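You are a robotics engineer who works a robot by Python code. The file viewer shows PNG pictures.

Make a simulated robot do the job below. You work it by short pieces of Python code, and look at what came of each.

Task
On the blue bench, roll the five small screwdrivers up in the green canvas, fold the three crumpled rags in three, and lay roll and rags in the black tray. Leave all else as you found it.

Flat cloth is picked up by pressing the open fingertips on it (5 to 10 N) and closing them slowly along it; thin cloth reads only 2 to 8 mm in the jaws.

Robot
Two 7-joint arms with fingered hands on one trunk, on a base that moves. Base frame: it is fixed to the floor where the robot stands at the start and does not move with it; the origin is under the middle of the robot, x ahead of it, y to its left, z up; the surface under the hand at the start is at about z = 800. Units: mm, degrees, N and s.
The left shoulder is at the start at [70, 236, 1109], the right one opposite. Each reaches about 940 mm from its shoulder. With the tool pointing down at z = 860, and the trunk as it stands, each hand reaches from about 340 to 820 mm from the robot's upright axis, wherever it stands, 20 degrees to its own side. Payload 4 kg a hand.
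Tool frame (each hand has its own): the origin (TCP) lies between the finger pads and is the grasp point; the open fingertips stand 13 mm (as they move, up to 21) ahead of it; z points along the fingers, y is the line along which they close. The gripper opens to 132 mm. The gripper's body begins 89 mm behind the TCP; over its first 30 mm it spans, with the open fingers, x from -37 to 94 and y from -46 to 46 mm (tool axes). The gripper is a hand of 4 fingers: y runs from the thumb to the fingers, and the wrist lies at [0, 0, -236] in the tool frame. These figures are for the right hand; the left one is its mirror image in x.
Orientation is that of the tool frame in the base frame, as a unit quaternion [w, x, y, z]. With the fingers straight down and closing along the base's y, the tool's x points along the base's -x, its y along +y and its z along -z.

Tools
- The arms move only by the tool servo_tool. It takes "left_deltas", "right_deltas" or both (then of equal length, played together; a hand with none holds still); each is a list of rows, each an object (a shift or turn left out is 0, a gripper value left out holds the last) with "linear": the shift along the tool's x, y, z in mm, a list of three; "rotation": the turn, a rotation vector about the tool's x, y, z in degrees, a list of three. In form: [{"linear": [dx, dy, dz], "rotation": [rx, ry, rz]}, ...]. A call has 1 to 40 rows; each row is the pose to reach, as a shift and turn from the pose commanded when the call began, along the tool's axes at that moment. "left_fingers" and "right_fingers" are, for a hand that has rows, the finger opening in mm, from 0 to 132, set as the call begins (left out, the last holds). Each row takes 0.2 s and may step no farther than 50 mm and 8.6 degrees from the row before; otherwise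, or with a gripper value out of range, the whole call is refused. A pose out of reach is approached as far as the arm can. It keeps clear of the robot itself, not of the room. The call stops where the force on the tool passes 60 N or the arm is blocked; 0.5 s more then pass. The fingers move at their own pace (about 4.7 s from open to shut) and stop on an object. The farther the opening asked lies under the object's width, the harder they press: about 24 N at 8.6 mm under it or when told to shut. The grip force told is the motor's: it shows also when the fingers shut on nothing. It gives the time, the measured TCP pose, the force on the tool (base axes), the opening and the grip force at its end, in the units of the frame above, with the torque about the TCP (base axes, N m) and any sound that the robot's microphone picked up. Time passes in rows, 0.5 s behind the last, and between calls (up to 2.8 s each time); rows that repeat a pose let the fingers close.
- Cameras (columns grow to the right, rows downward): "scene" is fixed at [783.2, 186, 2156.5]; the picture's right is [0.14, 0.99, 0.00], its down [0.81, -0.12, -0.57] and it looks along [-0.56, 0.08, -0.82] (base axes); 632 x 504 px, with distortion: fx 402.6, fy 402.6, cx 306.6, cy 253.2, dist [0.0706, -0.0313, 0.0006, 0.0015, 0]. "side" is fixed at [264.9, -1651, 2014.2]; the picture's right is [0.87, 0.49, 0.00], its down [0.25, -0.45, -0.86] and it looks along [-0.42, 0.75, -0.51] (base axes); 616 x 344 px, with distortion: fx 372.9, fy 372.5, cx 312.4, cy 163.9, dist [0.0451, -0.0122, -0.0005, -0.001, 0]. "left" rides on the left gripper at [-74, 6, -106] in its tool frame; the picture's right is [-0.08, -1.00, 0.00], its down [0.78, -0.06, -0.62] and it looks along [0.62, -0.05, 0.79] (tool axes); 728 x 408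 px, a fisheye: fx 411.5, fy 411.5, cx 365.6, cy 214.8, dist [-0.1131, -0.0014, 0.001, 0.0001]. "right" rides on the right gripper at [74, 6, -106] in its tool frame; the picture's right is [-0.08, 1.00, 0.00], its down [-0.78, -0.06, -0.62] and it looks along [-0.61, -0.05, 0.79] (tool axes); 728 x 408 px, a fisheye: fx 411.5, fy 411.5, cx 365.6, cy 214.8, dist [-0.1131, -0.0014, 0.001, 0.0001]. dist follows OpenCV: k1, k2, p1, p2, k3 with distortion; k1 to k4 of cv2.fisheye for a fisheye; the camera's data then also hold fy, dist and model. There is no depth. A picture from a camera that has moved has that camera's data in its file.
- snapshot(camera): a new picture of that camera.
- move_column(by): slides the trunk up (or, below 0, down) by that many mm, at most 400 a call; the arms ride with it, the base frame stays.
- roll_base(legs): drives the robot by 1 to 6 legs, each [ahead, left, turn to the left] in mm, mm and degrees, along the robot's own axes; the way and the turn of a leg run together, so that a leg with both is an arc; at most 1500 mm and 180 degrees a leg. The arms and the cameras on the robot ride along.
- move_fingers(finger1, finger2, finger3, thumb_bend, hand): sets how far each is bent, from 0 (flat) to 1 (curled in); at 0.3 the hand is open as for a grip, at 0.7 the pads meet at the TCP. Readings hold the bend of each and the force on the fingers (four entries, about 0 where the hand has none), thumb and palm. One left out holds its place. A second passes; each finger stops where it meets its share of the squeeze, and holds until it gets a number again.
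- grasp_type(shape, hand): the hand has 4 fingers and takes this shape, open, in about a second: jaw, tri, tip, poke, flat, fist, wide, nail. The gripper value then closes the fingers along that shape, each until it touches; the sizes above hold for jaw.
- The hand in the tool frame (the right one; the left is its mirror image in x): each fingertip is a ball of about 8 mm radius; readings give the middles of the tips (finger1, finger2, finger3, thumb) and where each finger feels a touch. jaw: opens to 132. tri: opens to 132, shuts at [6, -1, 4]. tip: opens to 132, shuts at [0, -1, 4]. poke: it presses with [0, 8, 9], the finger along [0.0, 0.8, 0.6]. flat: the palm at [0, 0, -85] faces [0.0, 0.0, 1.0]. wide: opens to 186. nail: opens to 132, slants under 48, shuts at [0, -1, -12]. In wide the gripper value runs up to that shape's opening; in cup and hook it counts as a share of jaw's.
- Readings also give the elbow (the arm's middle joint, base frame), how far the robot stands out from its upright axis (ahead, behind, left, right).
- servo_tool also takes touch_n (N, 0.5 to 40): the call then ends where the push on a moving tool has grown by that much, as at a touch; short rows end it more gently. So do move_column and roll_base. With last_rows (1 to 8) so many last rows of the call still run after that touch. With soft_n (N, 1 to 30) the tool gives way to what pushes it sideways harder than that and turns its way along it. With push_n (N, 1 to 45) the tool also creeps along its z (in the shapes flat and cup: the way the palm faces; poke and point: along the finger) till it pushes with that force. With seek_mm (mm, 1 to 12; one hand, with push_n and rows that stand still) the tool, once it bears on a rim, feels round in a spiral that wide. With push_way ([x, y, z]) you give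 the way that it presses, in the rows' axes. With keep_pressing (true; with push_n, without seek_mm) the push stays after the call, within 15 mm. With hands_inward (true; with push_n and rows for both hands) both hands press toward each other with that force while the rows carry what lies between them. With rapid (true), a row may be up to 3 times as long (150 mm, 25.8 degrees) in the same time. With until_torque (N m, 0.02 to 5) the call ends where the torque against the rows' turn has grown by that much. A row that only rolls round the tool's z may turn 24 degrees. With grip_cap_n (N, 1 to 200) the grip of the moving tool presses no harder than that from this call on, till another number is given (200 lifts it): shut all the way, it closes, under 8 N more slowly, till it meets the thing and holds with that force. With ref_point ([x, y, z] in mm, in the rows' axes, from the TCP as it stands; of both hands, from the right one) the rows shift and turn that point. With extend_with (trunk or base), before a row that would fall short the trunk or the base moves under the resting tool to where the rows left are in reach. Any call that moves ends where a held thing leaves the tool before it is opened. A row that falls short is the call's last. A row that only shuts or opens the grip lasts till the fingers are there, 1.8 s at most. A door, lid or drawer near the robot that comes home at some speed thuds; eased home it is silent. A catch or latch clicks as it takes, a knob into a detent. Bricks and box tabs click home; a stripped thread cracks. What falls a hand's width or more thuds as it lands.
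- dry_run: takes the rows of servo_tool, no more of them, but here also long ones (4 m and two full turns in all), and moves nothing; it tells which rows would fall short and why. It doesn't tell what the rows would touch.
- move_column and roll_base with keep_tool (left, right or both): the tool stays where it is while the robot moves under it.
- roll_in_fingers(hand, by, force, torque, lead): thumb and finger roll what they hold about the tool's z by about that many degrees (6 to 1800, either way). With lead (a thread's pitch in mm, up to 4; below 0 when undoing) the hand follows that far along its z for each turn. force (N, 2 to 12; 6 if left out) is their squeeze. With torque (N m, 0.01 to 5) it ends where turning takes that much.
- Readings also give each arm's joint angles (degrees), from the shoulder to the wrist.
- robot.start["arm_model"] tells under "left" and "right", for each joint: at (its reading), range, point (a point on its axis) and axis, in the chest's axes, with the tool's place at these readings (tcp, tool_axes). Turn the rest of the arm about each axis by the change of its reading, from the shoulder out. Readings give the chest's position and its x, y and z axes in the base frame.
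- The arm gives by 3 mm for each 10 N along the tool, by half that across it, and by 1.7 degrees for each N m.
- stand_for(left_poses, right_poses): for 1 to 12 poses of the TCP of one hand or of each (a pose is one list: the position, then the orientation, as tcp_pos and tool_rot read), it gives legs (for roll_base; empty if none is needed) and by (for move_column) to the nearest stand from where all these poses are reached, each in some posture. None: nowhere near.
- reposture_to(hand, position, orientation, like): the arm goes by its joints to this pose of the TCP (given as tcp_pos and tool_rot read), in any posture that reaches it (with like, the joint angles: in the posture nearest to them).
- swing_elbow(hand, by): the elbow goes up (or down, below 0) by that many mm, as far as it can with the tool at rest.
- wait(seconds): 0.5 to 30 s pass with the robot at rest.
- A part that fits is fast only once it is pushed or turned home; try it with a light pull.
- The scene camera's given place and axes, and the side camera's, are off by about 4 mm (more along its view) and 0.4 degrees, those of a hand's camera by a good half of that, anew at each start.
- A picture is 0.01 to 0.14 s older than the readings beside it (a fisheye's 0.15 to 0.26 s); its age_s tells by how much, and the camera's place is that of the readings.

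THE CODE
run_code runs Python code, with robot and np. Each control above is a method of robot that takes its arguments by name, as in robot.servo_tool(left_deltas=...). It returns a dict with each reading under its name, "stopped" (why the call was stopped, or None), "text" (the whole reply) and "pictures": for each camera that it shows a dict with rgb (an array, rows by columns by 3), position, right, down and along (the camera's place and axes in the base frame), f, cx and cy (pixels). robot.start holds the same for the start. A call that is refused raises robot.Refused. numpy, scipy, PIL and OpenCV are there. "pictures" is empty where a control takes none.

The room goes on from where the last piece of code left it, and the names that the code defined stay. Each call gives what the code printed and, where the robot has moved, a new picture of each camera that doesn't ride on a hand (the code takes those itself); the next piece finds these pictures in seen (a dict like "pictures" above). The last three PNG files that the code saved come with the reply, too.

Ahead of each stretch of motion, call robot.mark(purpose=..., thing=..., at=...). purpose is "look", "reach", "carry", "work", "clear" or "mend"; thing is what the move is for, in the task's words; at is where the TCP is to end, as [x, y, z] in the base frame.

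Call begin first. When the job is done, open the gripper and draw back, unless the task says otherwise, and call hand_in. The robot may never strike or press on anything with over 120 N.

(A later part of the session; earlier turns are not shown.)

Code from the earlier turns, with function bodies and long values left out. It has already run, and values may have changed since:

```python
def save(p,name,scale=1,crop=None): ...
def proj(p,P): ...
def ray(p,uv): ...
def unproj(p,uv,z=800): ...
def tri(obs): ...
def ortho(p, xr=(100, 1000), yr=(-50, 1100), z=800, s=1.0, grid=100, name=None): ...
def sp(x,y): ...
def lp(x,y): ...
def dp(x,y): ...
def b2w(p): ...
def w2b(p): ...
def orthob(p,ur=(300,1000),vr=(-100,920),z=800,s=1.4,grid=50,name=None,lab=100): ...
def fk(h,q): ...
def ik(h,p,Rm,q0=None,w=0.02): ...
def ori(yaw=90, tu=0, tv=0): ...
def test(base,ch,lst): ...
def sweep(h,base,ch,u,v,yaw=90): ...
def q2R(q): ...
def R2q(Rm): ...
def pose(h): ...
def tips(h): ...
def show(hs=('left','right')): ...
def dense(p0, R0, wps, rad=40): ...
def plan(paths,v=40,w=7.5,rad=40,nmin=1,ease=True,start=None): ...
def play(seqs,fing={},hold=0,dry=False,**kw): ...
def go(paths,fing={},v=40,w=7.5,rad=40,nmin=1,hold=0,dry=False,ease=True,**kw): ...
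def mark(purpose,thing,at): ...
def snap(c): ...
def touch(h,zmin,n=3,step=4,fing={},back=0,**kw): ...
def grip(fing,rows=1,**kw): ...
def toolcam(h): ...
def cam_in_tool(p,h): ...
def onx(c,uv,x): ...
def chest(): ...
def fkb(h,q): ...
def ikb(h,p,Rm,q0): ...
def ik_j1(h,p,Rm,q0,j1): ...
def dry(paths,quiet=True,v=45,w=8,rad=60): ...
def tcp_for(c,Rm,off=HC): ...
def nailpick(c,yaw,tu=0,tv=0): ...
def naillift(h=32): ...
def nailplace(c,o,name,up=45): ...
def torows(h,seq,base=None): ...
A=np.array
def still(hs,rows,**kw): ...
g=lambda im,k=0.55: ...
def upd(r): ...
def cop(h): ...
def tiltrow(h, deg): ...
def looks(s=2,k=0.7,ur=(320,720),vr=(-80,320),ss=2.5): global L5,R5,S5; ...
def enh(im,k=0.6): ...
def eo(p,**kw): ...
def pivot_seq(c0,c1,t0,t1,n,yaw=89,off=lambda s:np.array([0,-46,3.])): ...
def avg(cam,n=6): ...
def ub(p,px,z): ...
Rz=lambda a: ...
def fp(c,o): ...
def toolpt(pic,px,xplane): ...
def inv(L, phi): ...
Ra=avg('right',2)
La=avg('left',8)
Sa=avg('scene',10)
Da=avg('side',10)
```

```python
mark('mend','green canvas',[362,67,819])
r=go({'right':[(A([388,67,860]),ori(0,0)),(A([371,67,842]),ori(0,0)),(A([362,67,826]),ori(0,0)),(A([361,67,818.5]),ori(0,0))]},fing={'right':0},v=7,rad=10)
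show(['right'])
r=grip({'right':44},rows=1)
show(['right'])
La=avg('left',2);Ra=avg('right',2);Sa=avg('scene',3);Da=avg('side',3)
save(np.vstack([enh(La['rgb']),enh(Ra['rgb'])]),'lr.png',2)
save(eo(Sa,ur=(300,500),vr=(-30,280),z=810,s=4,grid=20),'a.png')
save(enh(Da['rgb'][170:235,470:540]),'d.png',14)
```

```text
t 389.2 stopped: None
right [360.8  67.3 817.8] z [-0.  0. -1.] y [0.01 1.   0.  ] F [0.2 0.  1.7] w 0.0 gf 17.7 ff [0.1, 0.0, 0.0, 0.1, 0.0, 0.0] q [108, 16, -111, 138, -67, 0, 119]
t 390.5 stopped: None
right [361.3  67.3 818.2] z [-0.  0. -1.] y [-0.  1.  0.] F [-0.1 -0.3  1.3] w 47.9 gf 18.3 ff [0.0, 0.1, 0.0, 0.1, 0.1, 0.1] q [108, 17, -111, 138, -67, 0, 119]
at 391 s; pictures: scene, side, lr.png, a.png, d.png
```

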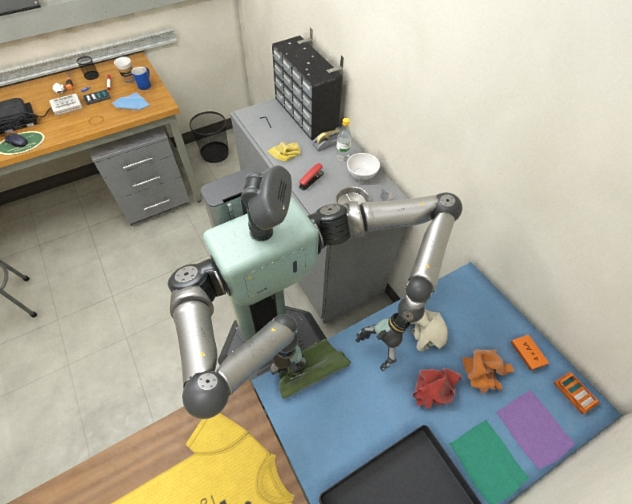

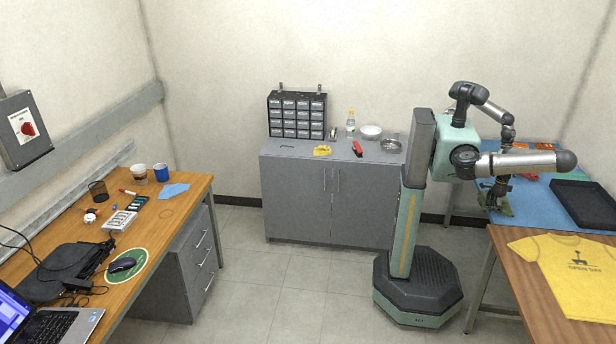

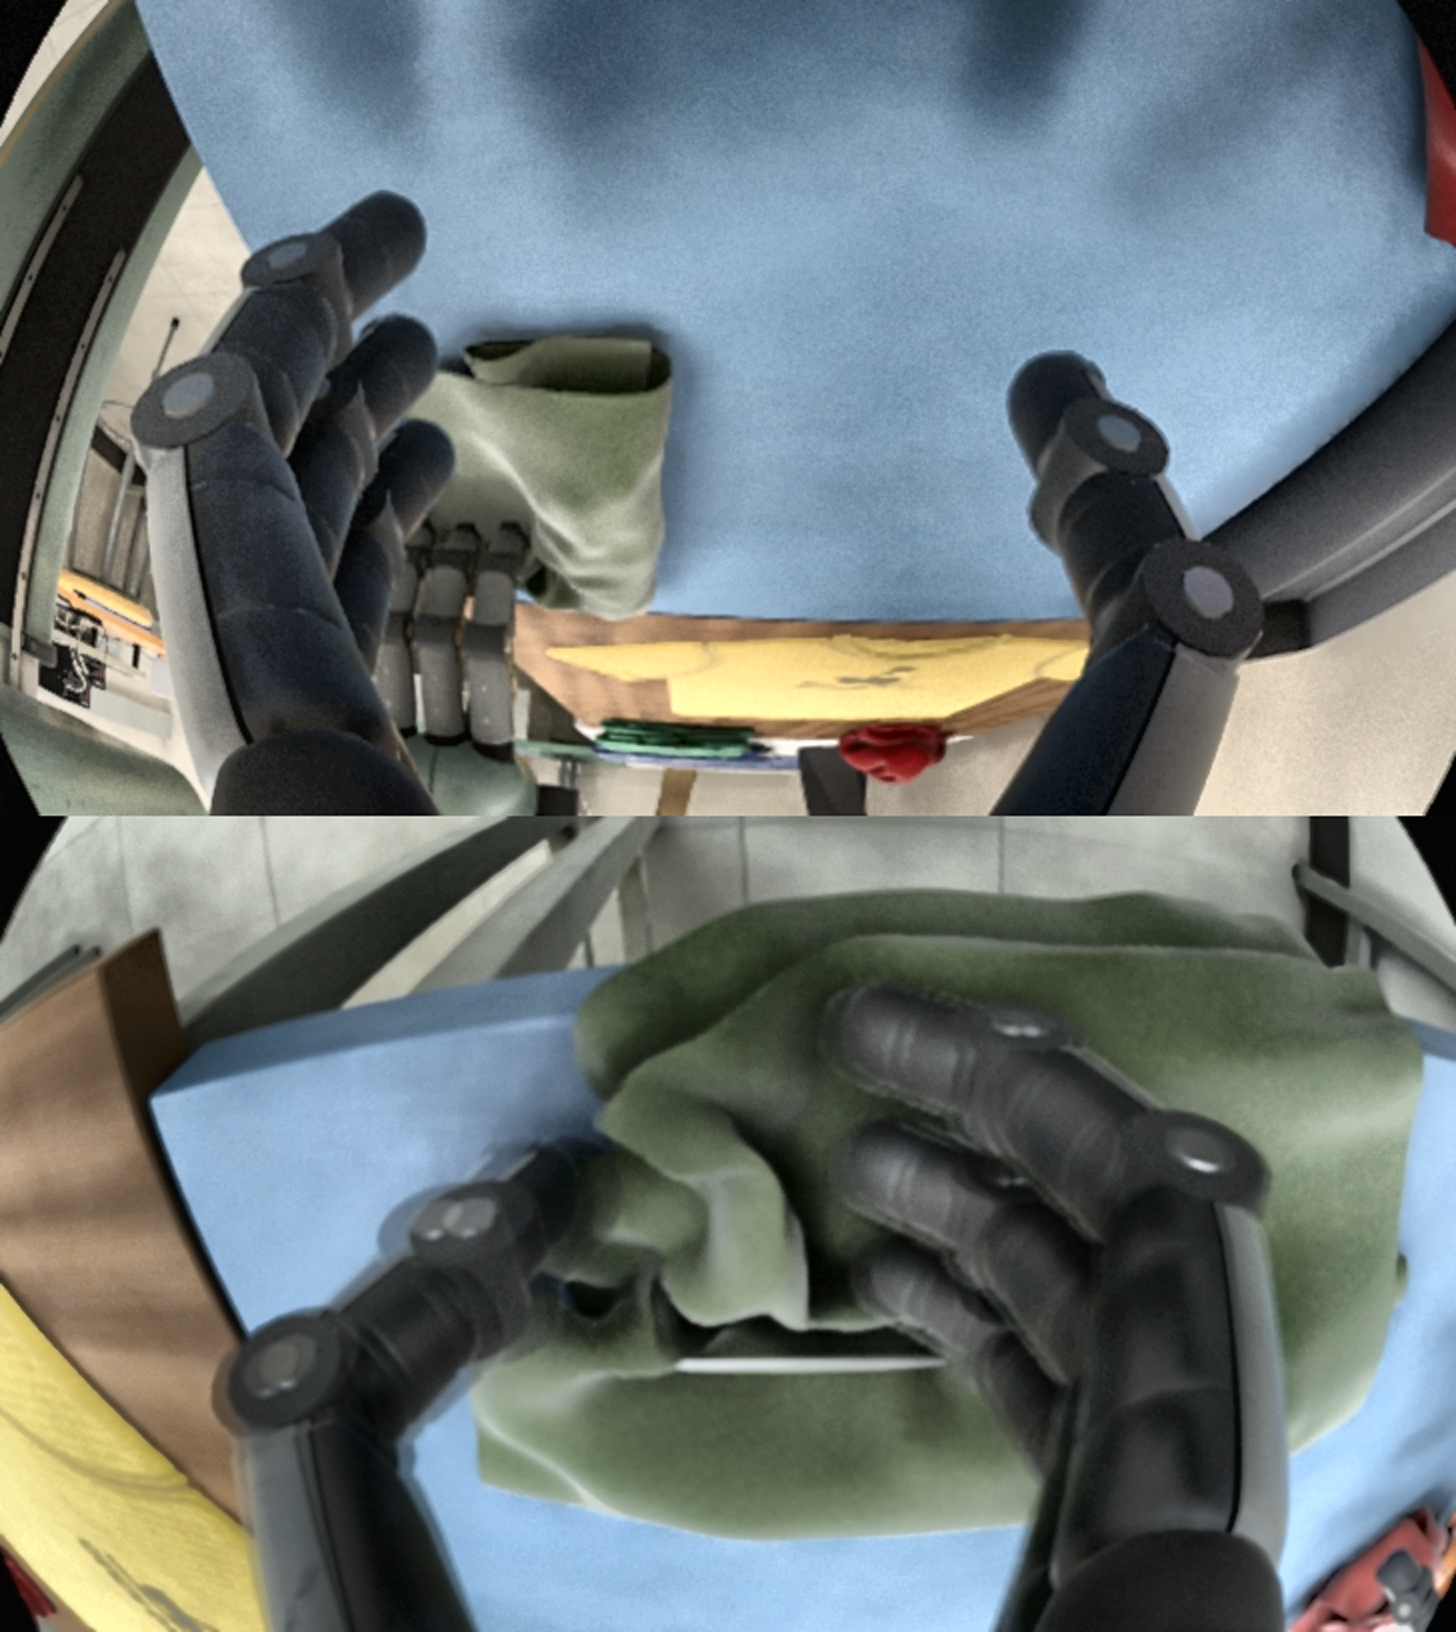

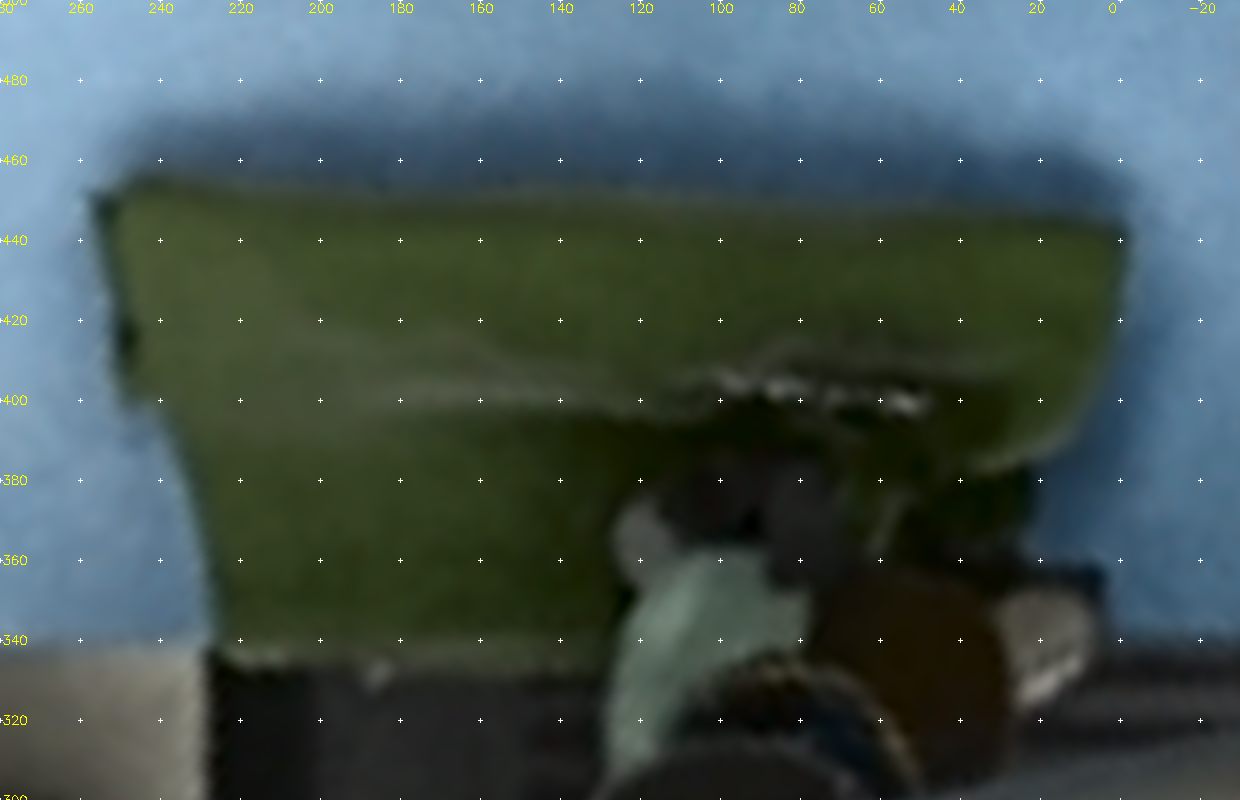

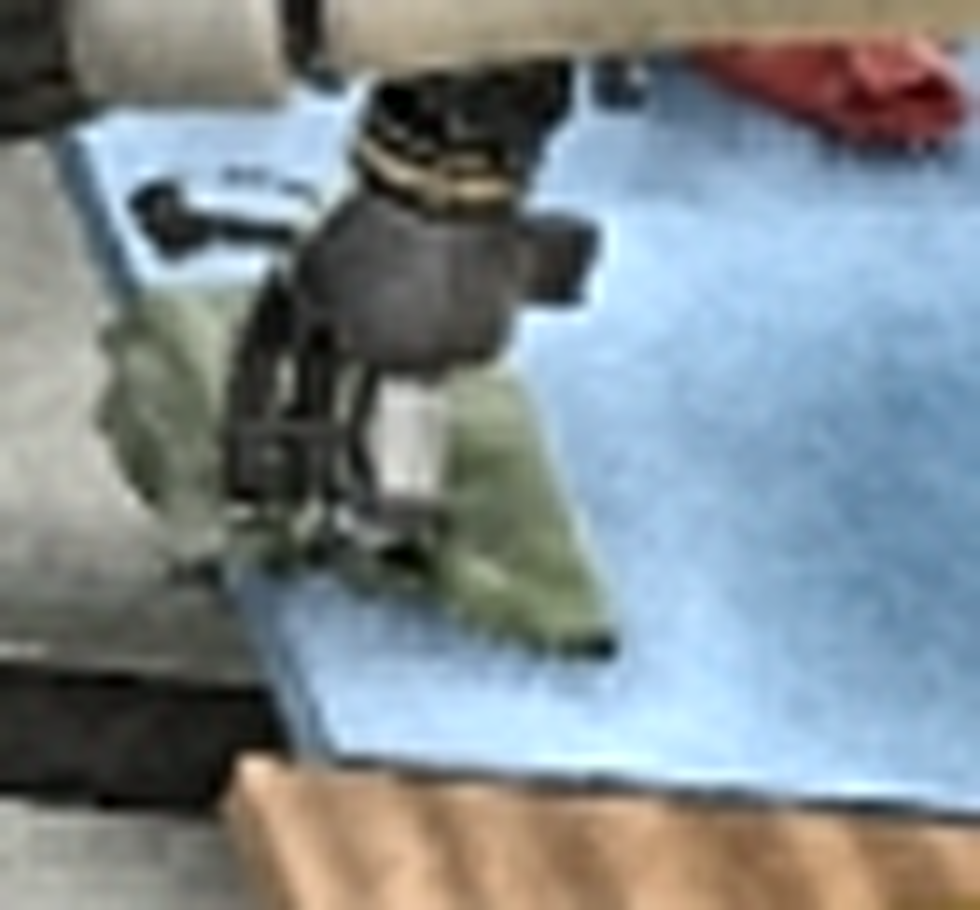

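```python
Ra=avg('right',4)
save(enh(Ra['rgb']),'r.png',2.2)
save(eo(Ra,ur=(300,470),vr=(-30,200),z=808,s=6,grid=20),'b.png')
print(tips('right'))
```

```text
[[338.07294624  94.42238312 813.40034559]
 [362.07288364  94.51823828 813.4621231 ]
 [384.04931954 100.40648977 813.34063496]
 [361.32577296  32.01071195 815.11771299]]
at 391 s; pictures: r.png, b.png
```

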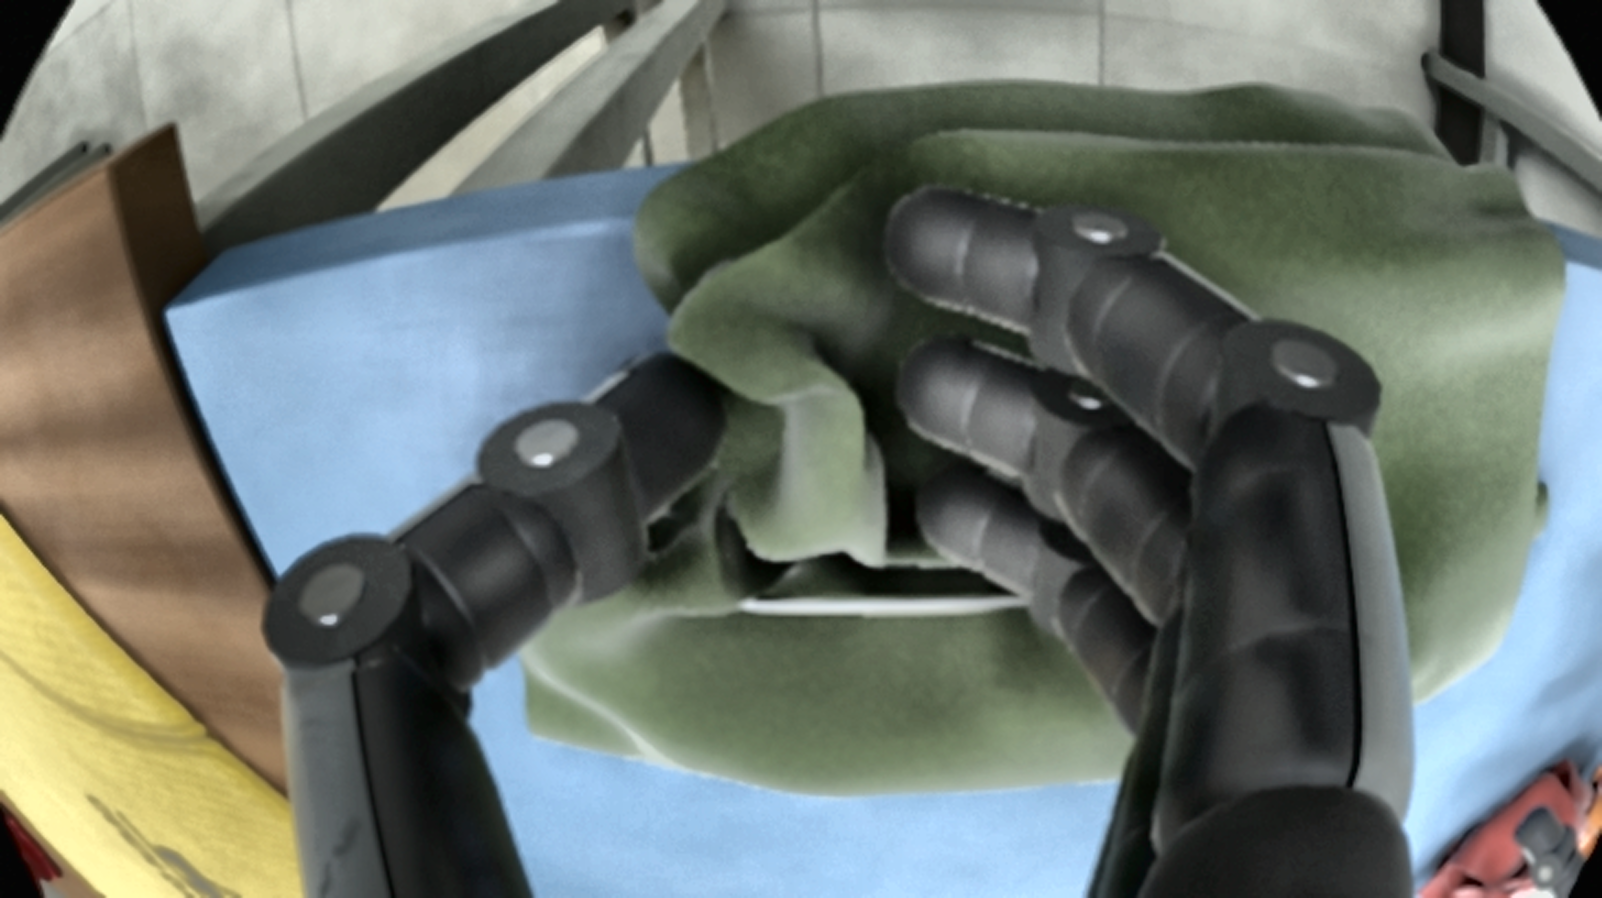

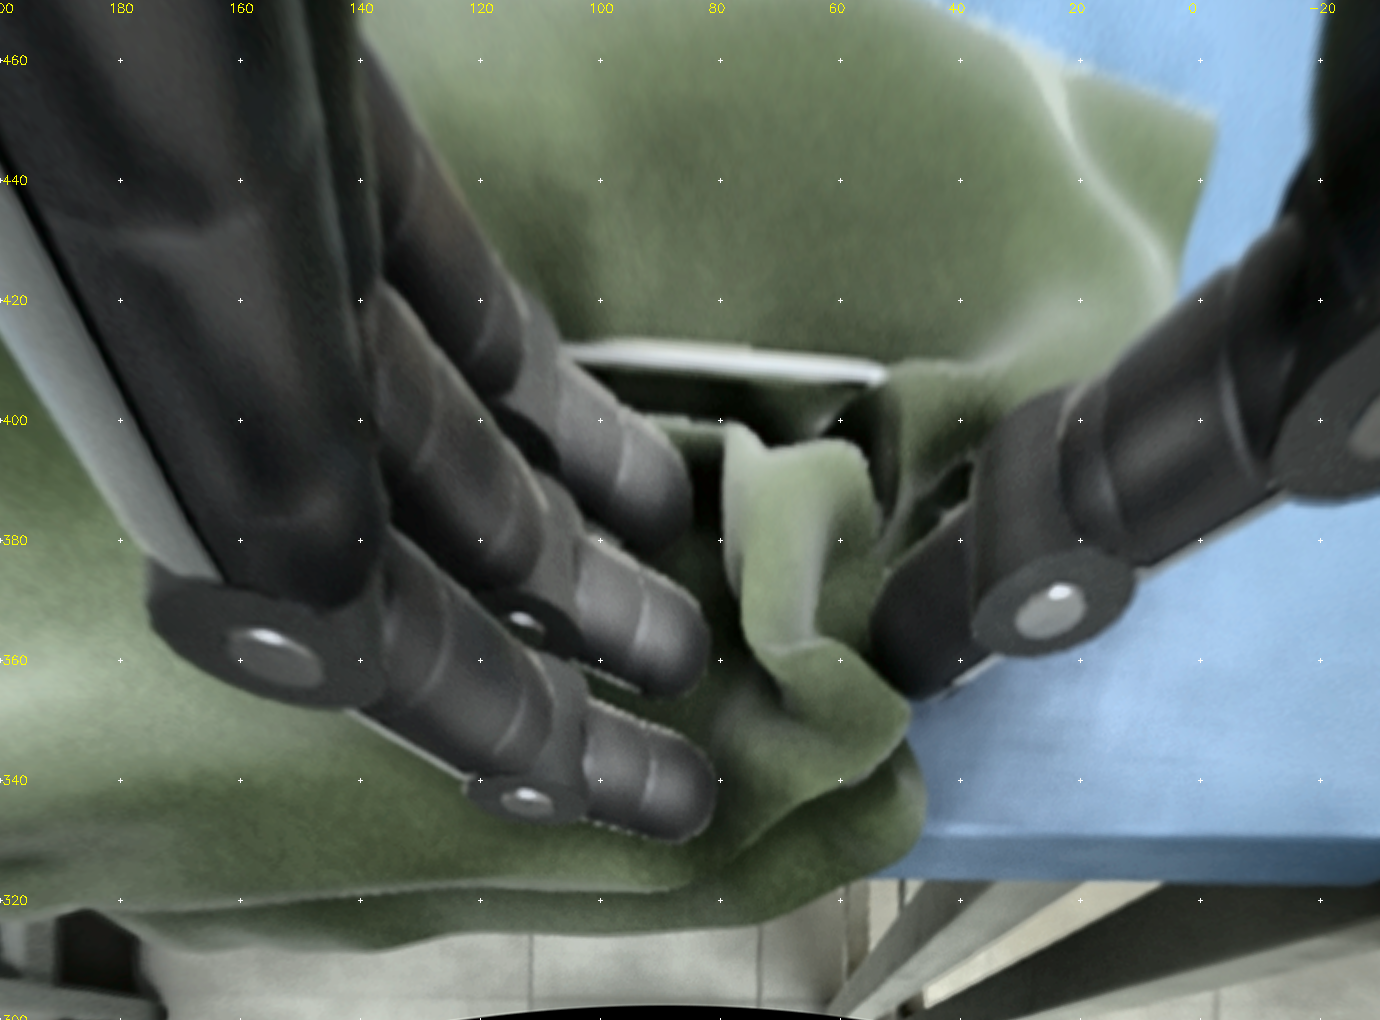

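```python
mark('mend','green canvas',[358,50,858])
r=go({'right':[(A([360,62,835]),ori(0,0)),(A([358,50,858]),ori(0,0))]},fing={'right':75},v=8,rad=15)
show(['right'])
r=robot.wait(0.5); upd(r)
La=avg('left',2);Ra=avg('right',3);Sa=avg('scene',3);Da=avg('side',3)
save(enh(Ra['rgb']),'r.png',2.2)
save(eo(Ra,ur=(300,470),vr=(-30,200),z=808,s=6,grid=20),'b.png')
save(enh(Da['rgb'][170:235,470:540]),'d.png',14)
```

```text
t 392.7 stopped: None
right [357.4  50.4 858.2] z [ 0. -0. -1.] y [ 0.  1. -0.] F [0.2 0.5 1.1] w 75.2 gf 0.2 ff [0.1, 0.1, 0.0, 0.1, 0.1, 0.1] q [113, 21, -107, 143, -68, 6, 120]
Traceback (most recent call last):
  File "code155", line 4, in <module>
    r=robot.wait(0.5); upd(r)
TypeError: Robot.__getattr__.<locals>.call() takes 0 positional arguments but 1 was given
at 393 s; pictures: scene, side
```

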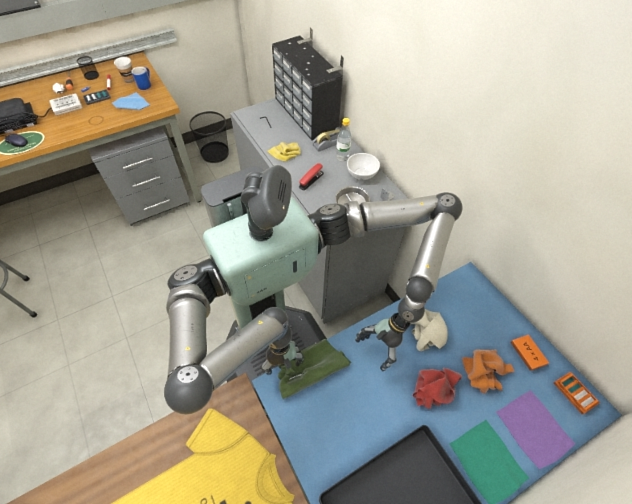

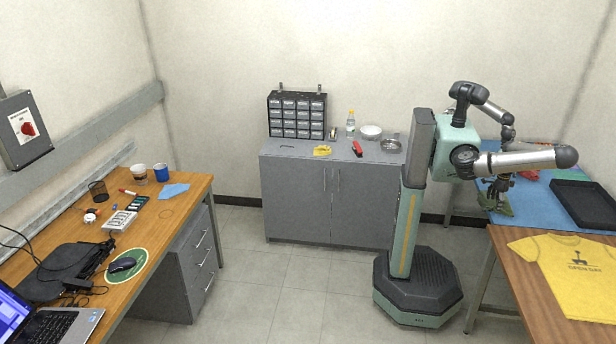

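```python
La=avg('left',2);Ra=avg('right',4);Sa=avg('scene',3);Da=avg('side',3)
save(enh(Ra['rgb']),'r.png',2.2)
save(eo(Ra,ur=(300,470),vr=(-30,200),z=808,s=6,grid=20),'b.png')
save(enh(La['rgb'][150:330,180:400]),'l.png',6)
```

```text
at 393 s; pictures: r.png, b.png, l.png
```

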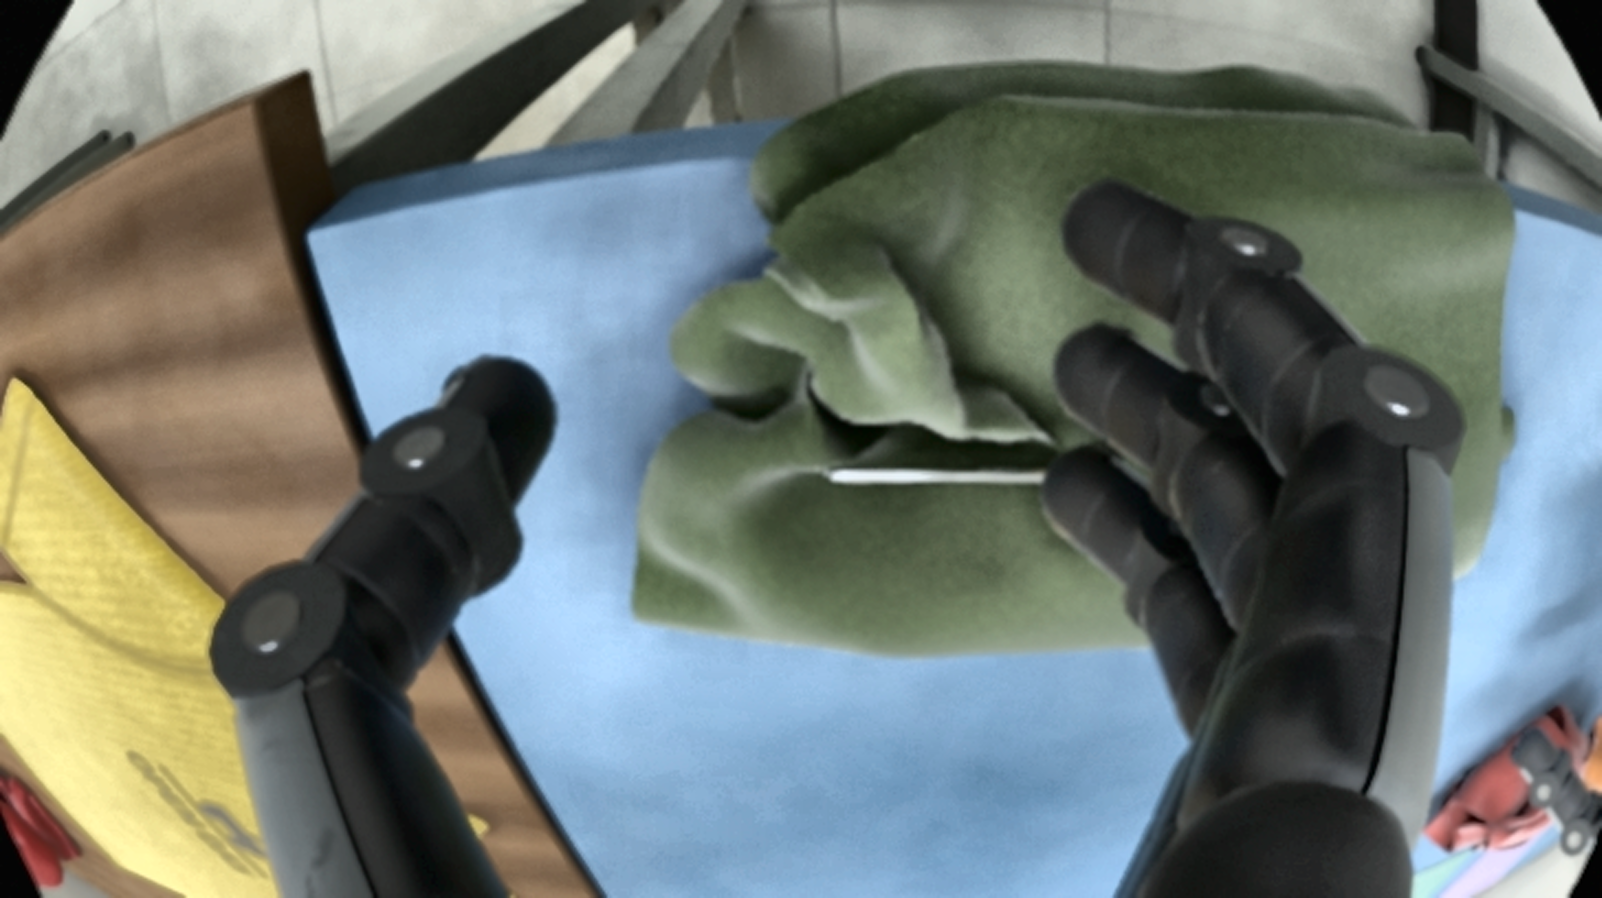

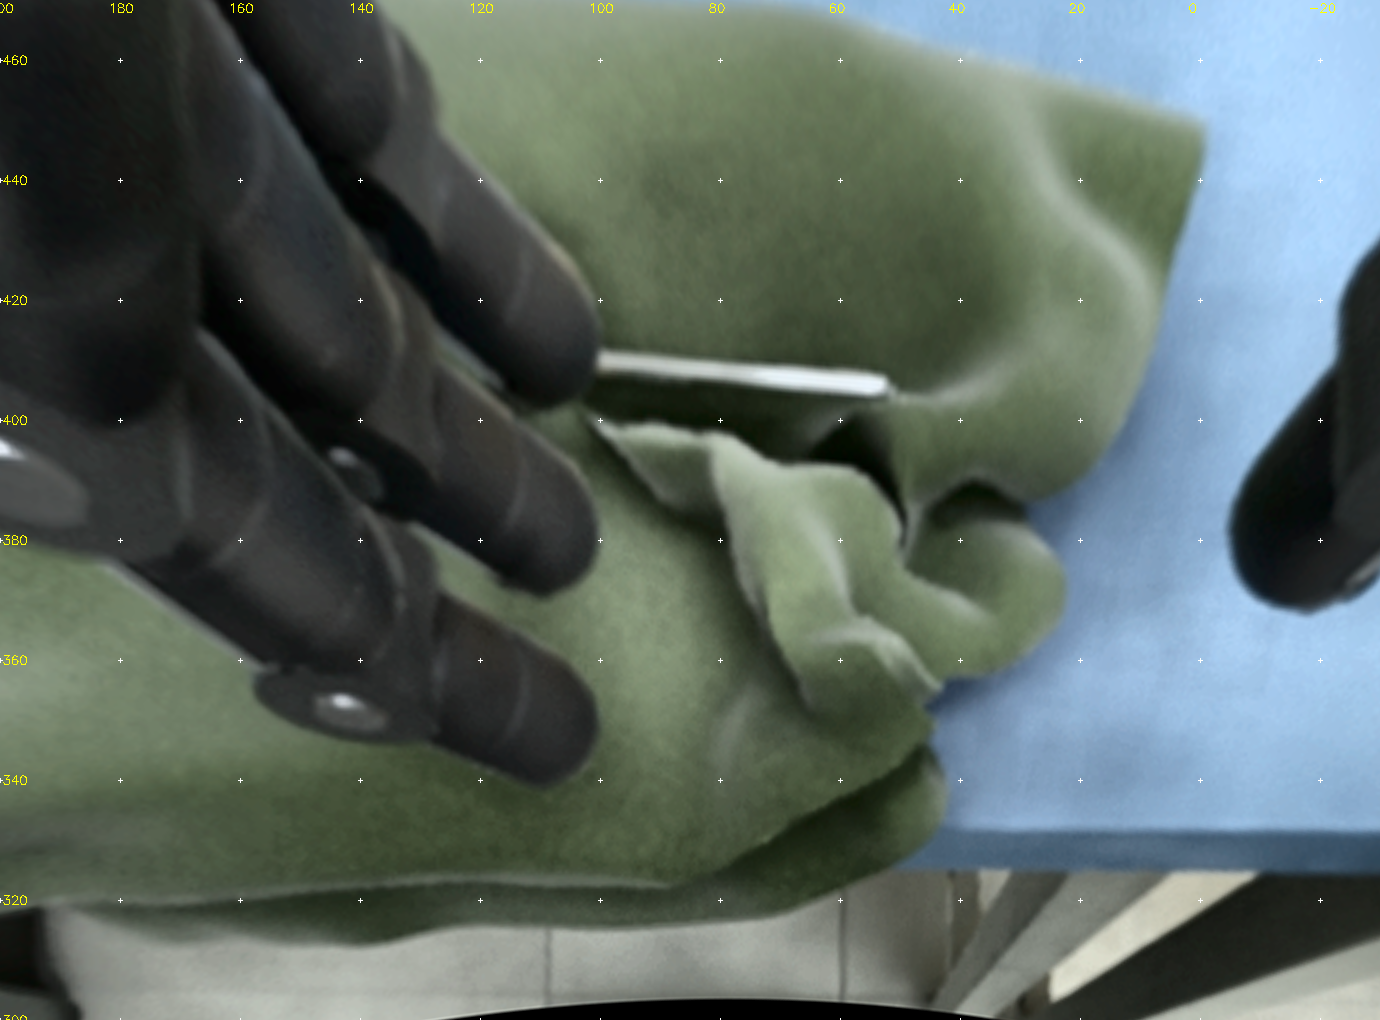

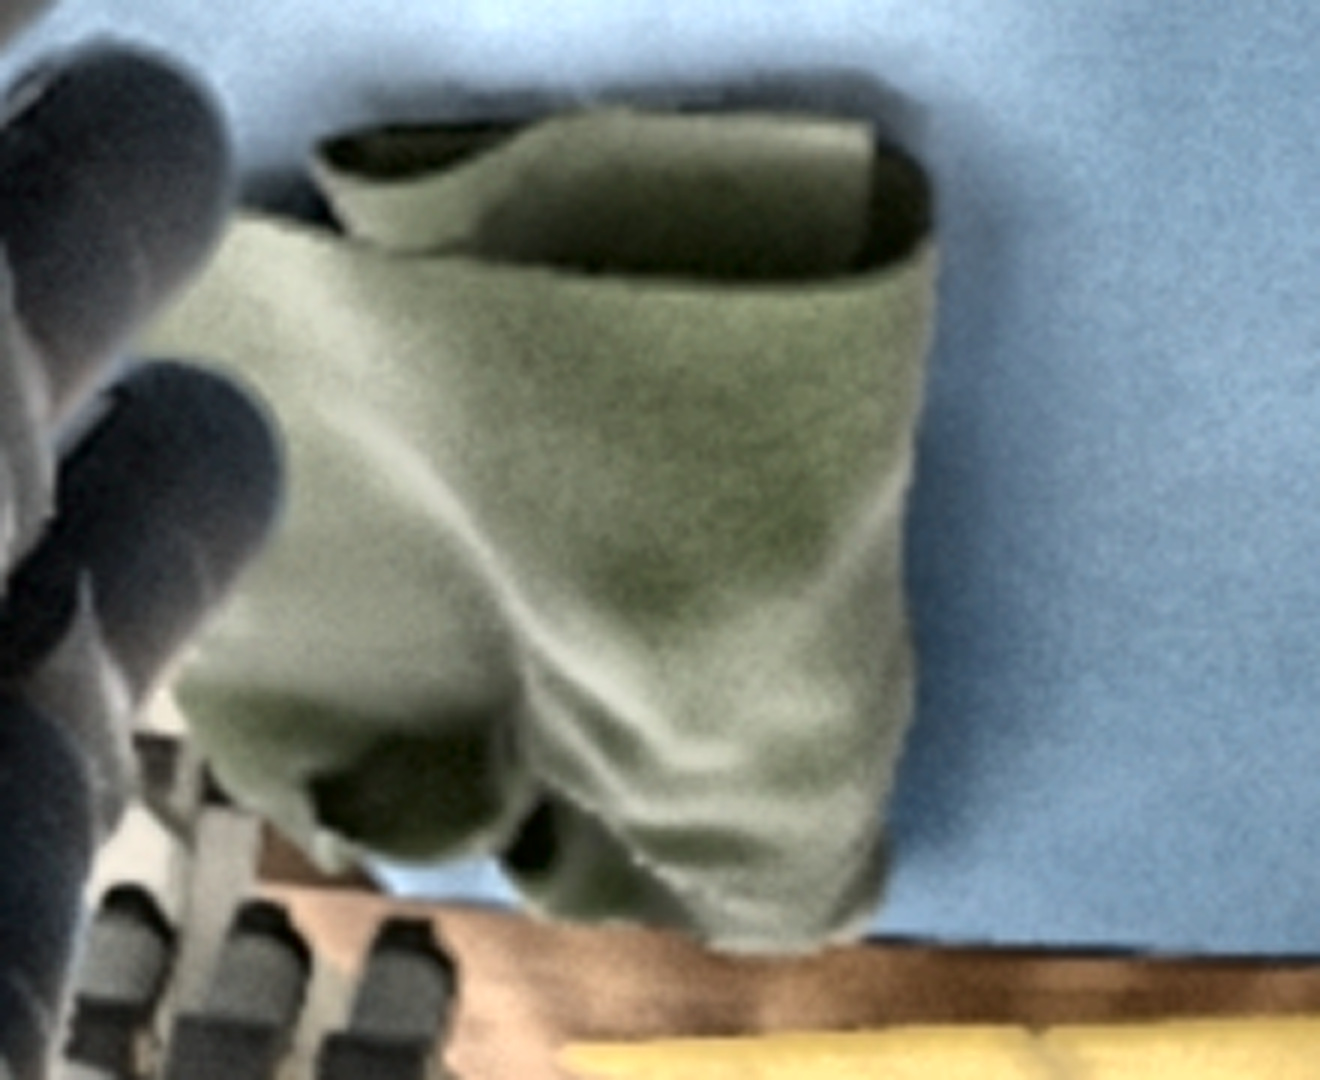

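```python
pr=[(A([346,51,856]),ori(45,0)),(A([335,52,845]),ori(90,0))]
print(dry({'right':pr+[(A([335,52,818]),ori(90,0)),(A([322,42,842]),ori(90,-14)),(A([303,30,842]),ori(90,-25))]}))
mark('mend','green canvas',[335,52,818])
r=go({'right':pr},fing={'right':32},v=15,w=8,rad=10)
show(['right'])
Ra=avg('right',3)
save(enh(Ra['rgb']),'r.png',2.2)
save(eo(Ra,ur=(280,450),vr=(-30,200),z=808,s=6,grid=20),'b.png')
print(tips('right'))
```

```text
(15, 'right hand would fall short: row 7, 8, 9, 10, 11 (row 7: joint 4, 5 at its end (1 is at the shoulder); short by 4.0 mm and 8.0 degrees; another posture of the arm reaches the last pose; with extend_with the robot looks for a place from which the rows are in reach)')
t 394.5 stopped: None
right [347.4  50.6 856.1] z [ 0. -0. -1.] y [-0.72  0.69 -0.  ] F [0.4 0.  0.3] w 30.8 gf 0.0 ff [0.0, 0.0, 0.0, 0.1, 0.0, 0.1] q [99, 22, -93, 144, -83, 5, 76]
[[314.18152014  49.92804965 850.28680522]
 [331.26768439  65.97079595 851.46293541]
 [346.57500792  82.4649109  852.0374079 ]
 [364.45224     32.95679375 852.14185164]]
at 394 s; pictures: scene, side, r.png, b.png
```

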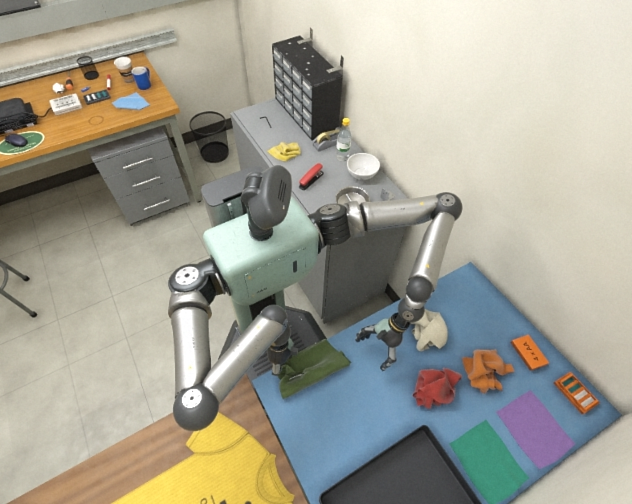

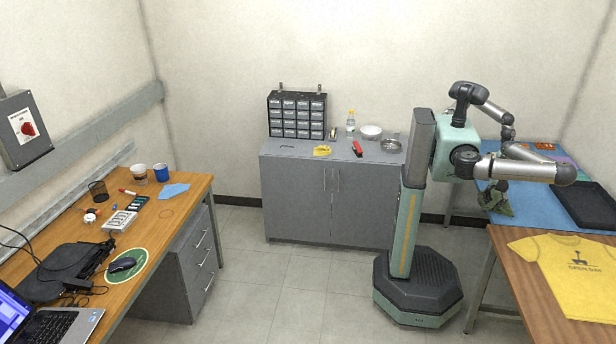

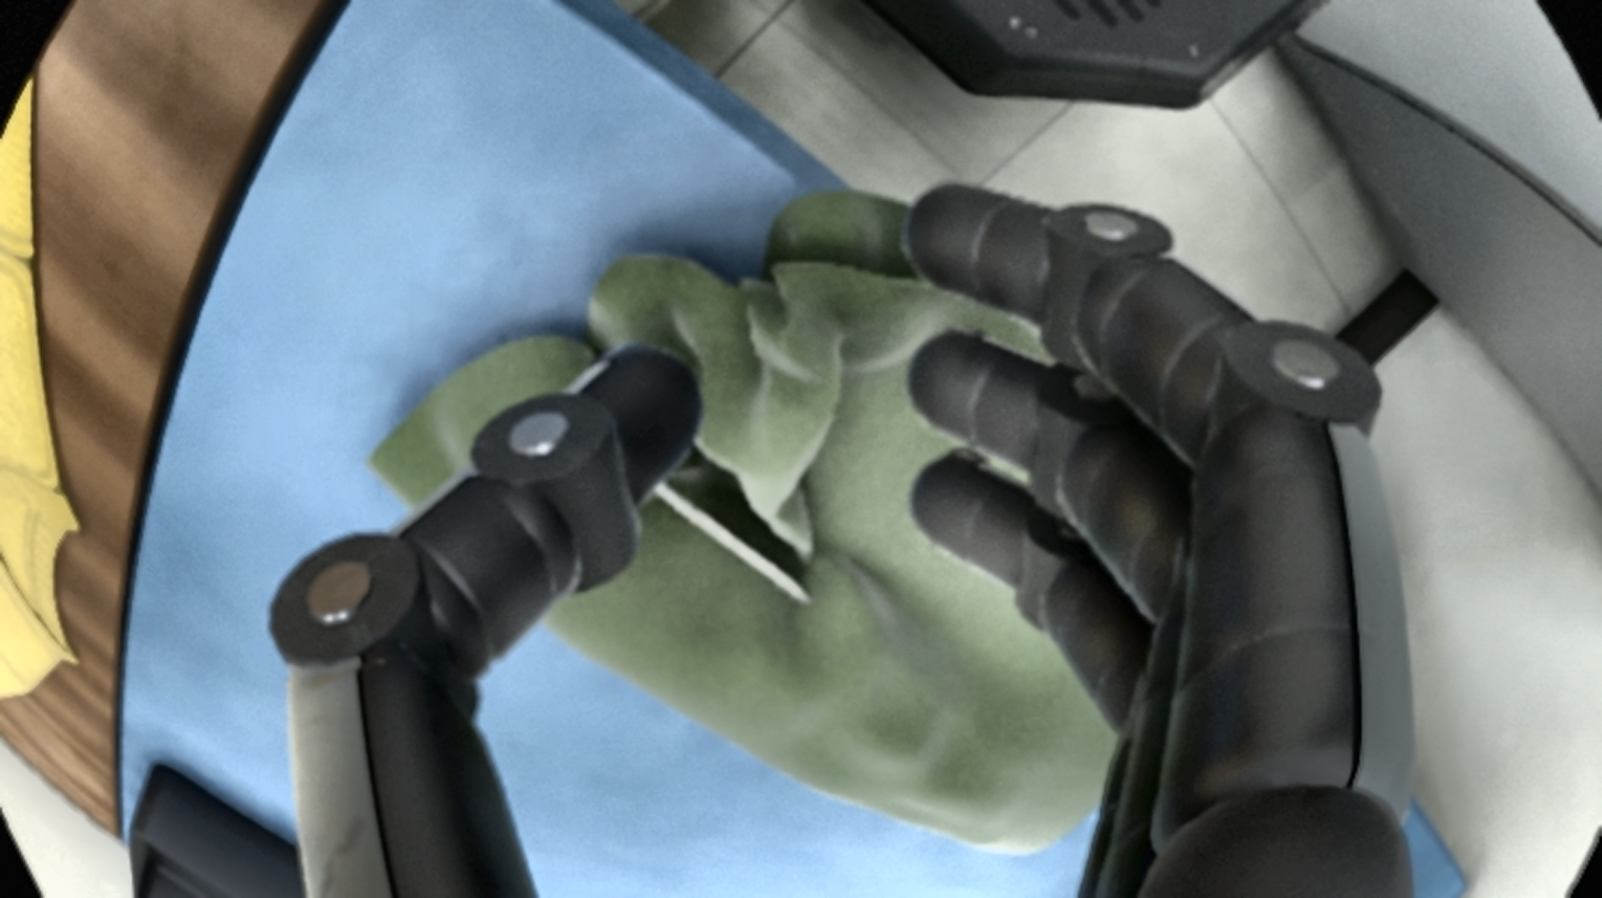

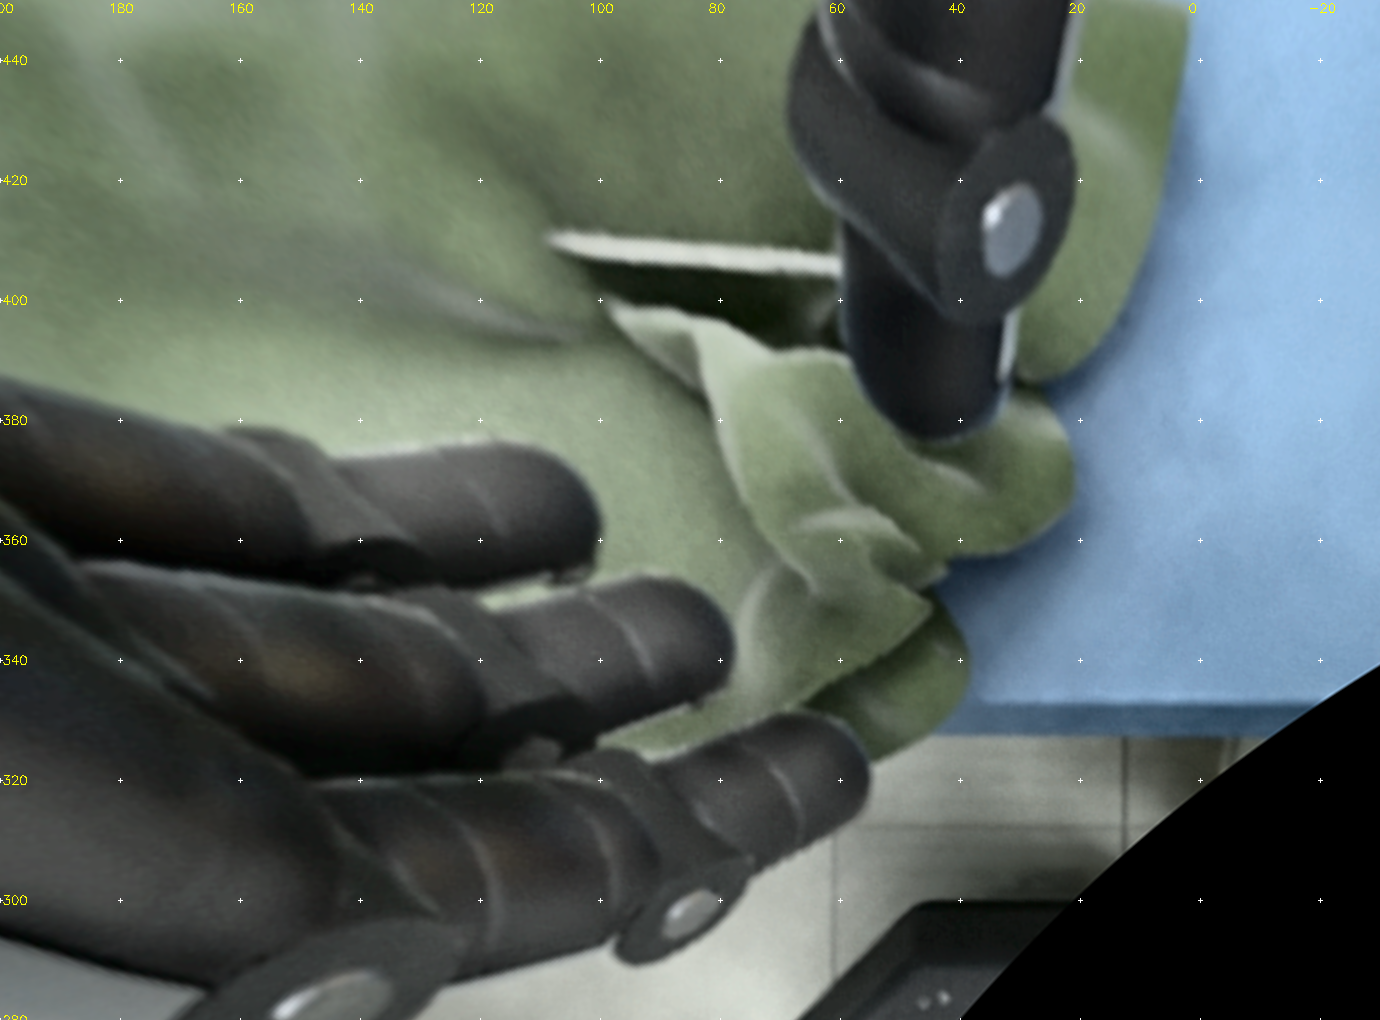

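```python
for tu,tv in [(0,0),(-4,0),(-6,-2),(-8,-3)]:
    p_=[(A([342,50,835]),ori(46,tu,tv)),(A([341,49,818]),ori(46,tu,tv)),(A([334,44,836]),ori(50,-14,0)),(A([318,34,845]),ori(55,-22,0)),(A([303,26,842]),ori(55,-28,0))]
    print(tu,tv,dry({'right':p_}))
def gog(paths,**kw):
    n,t=dry(paths)
    if 'every row is in reach' not in t:
        print('NOT MOVED:',t); raise RuntimeError('dry run failed')
    return go(paths,**kw)
```

```text
0 0 (5, 'every row is in reach')
-4 0 (5, 'every row is in reach')
-6 -2 (5, 'every row is in reach')
-8 -3 (5, 'every row is in reach')
at 394 s; pictures: scene, side
```

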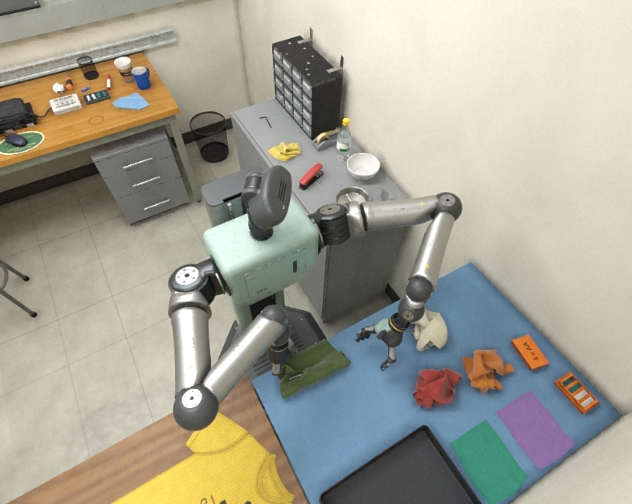

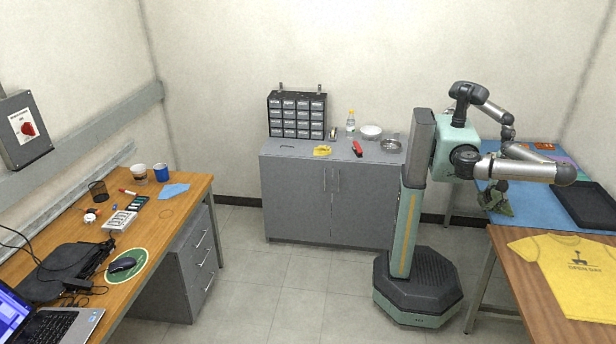

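```python
o=ori(32,-4,0)
r=gog({'right':[(A([341,48,838]),o),(A([338,47,819]),o)]},fing={'right':28},v=7,rad=8)
show(['right']); print(tips('right'))
Ra0=avg('right',2)
r=grip({'right':0},rows=3,grip_cap_n=18)
show(['right'])
Ra=avg('right',2)
save(np.vstack([enh(Ra0['rgb']),enh(Ra['rgb'])]),'lr.png',2)
```

```text
t 396.4 stopped: None
right [337.7  47.3 818.6] z [-0.07  0.   -1.  ] y [-0.52  0.85  0.04] F [0.1 0.1 0.6] w 28.1 gf 0.0 ff [0.0, 0.1, 0.0, 0.1, 0.0, 0.1] q [105, 21, -110, 142, -68, 2, 86]
[[306.1025832   54.34982219 815.60509441]
 [325.62836838  65.48532276 814.32277605]
 [345.18704293  78.50656336 813.34525731]
 [348.83322404  27.45160736 814.7115776 ]]
t 399.0 stopped: None
right [337.4  47.3 818.8] z [-0.07  0.   -1.  ] y [-0.52  0.85  0.04] F [-0.   0.2  1.1] w 0.0 gf 17.6 ff [0.1, 0.1, 0.0, 0.0, 0.1, 0.1] q [105, 21, -110, 142, -68, 2, 86]
at 399 s; pictures: scene, side, lr.png
```

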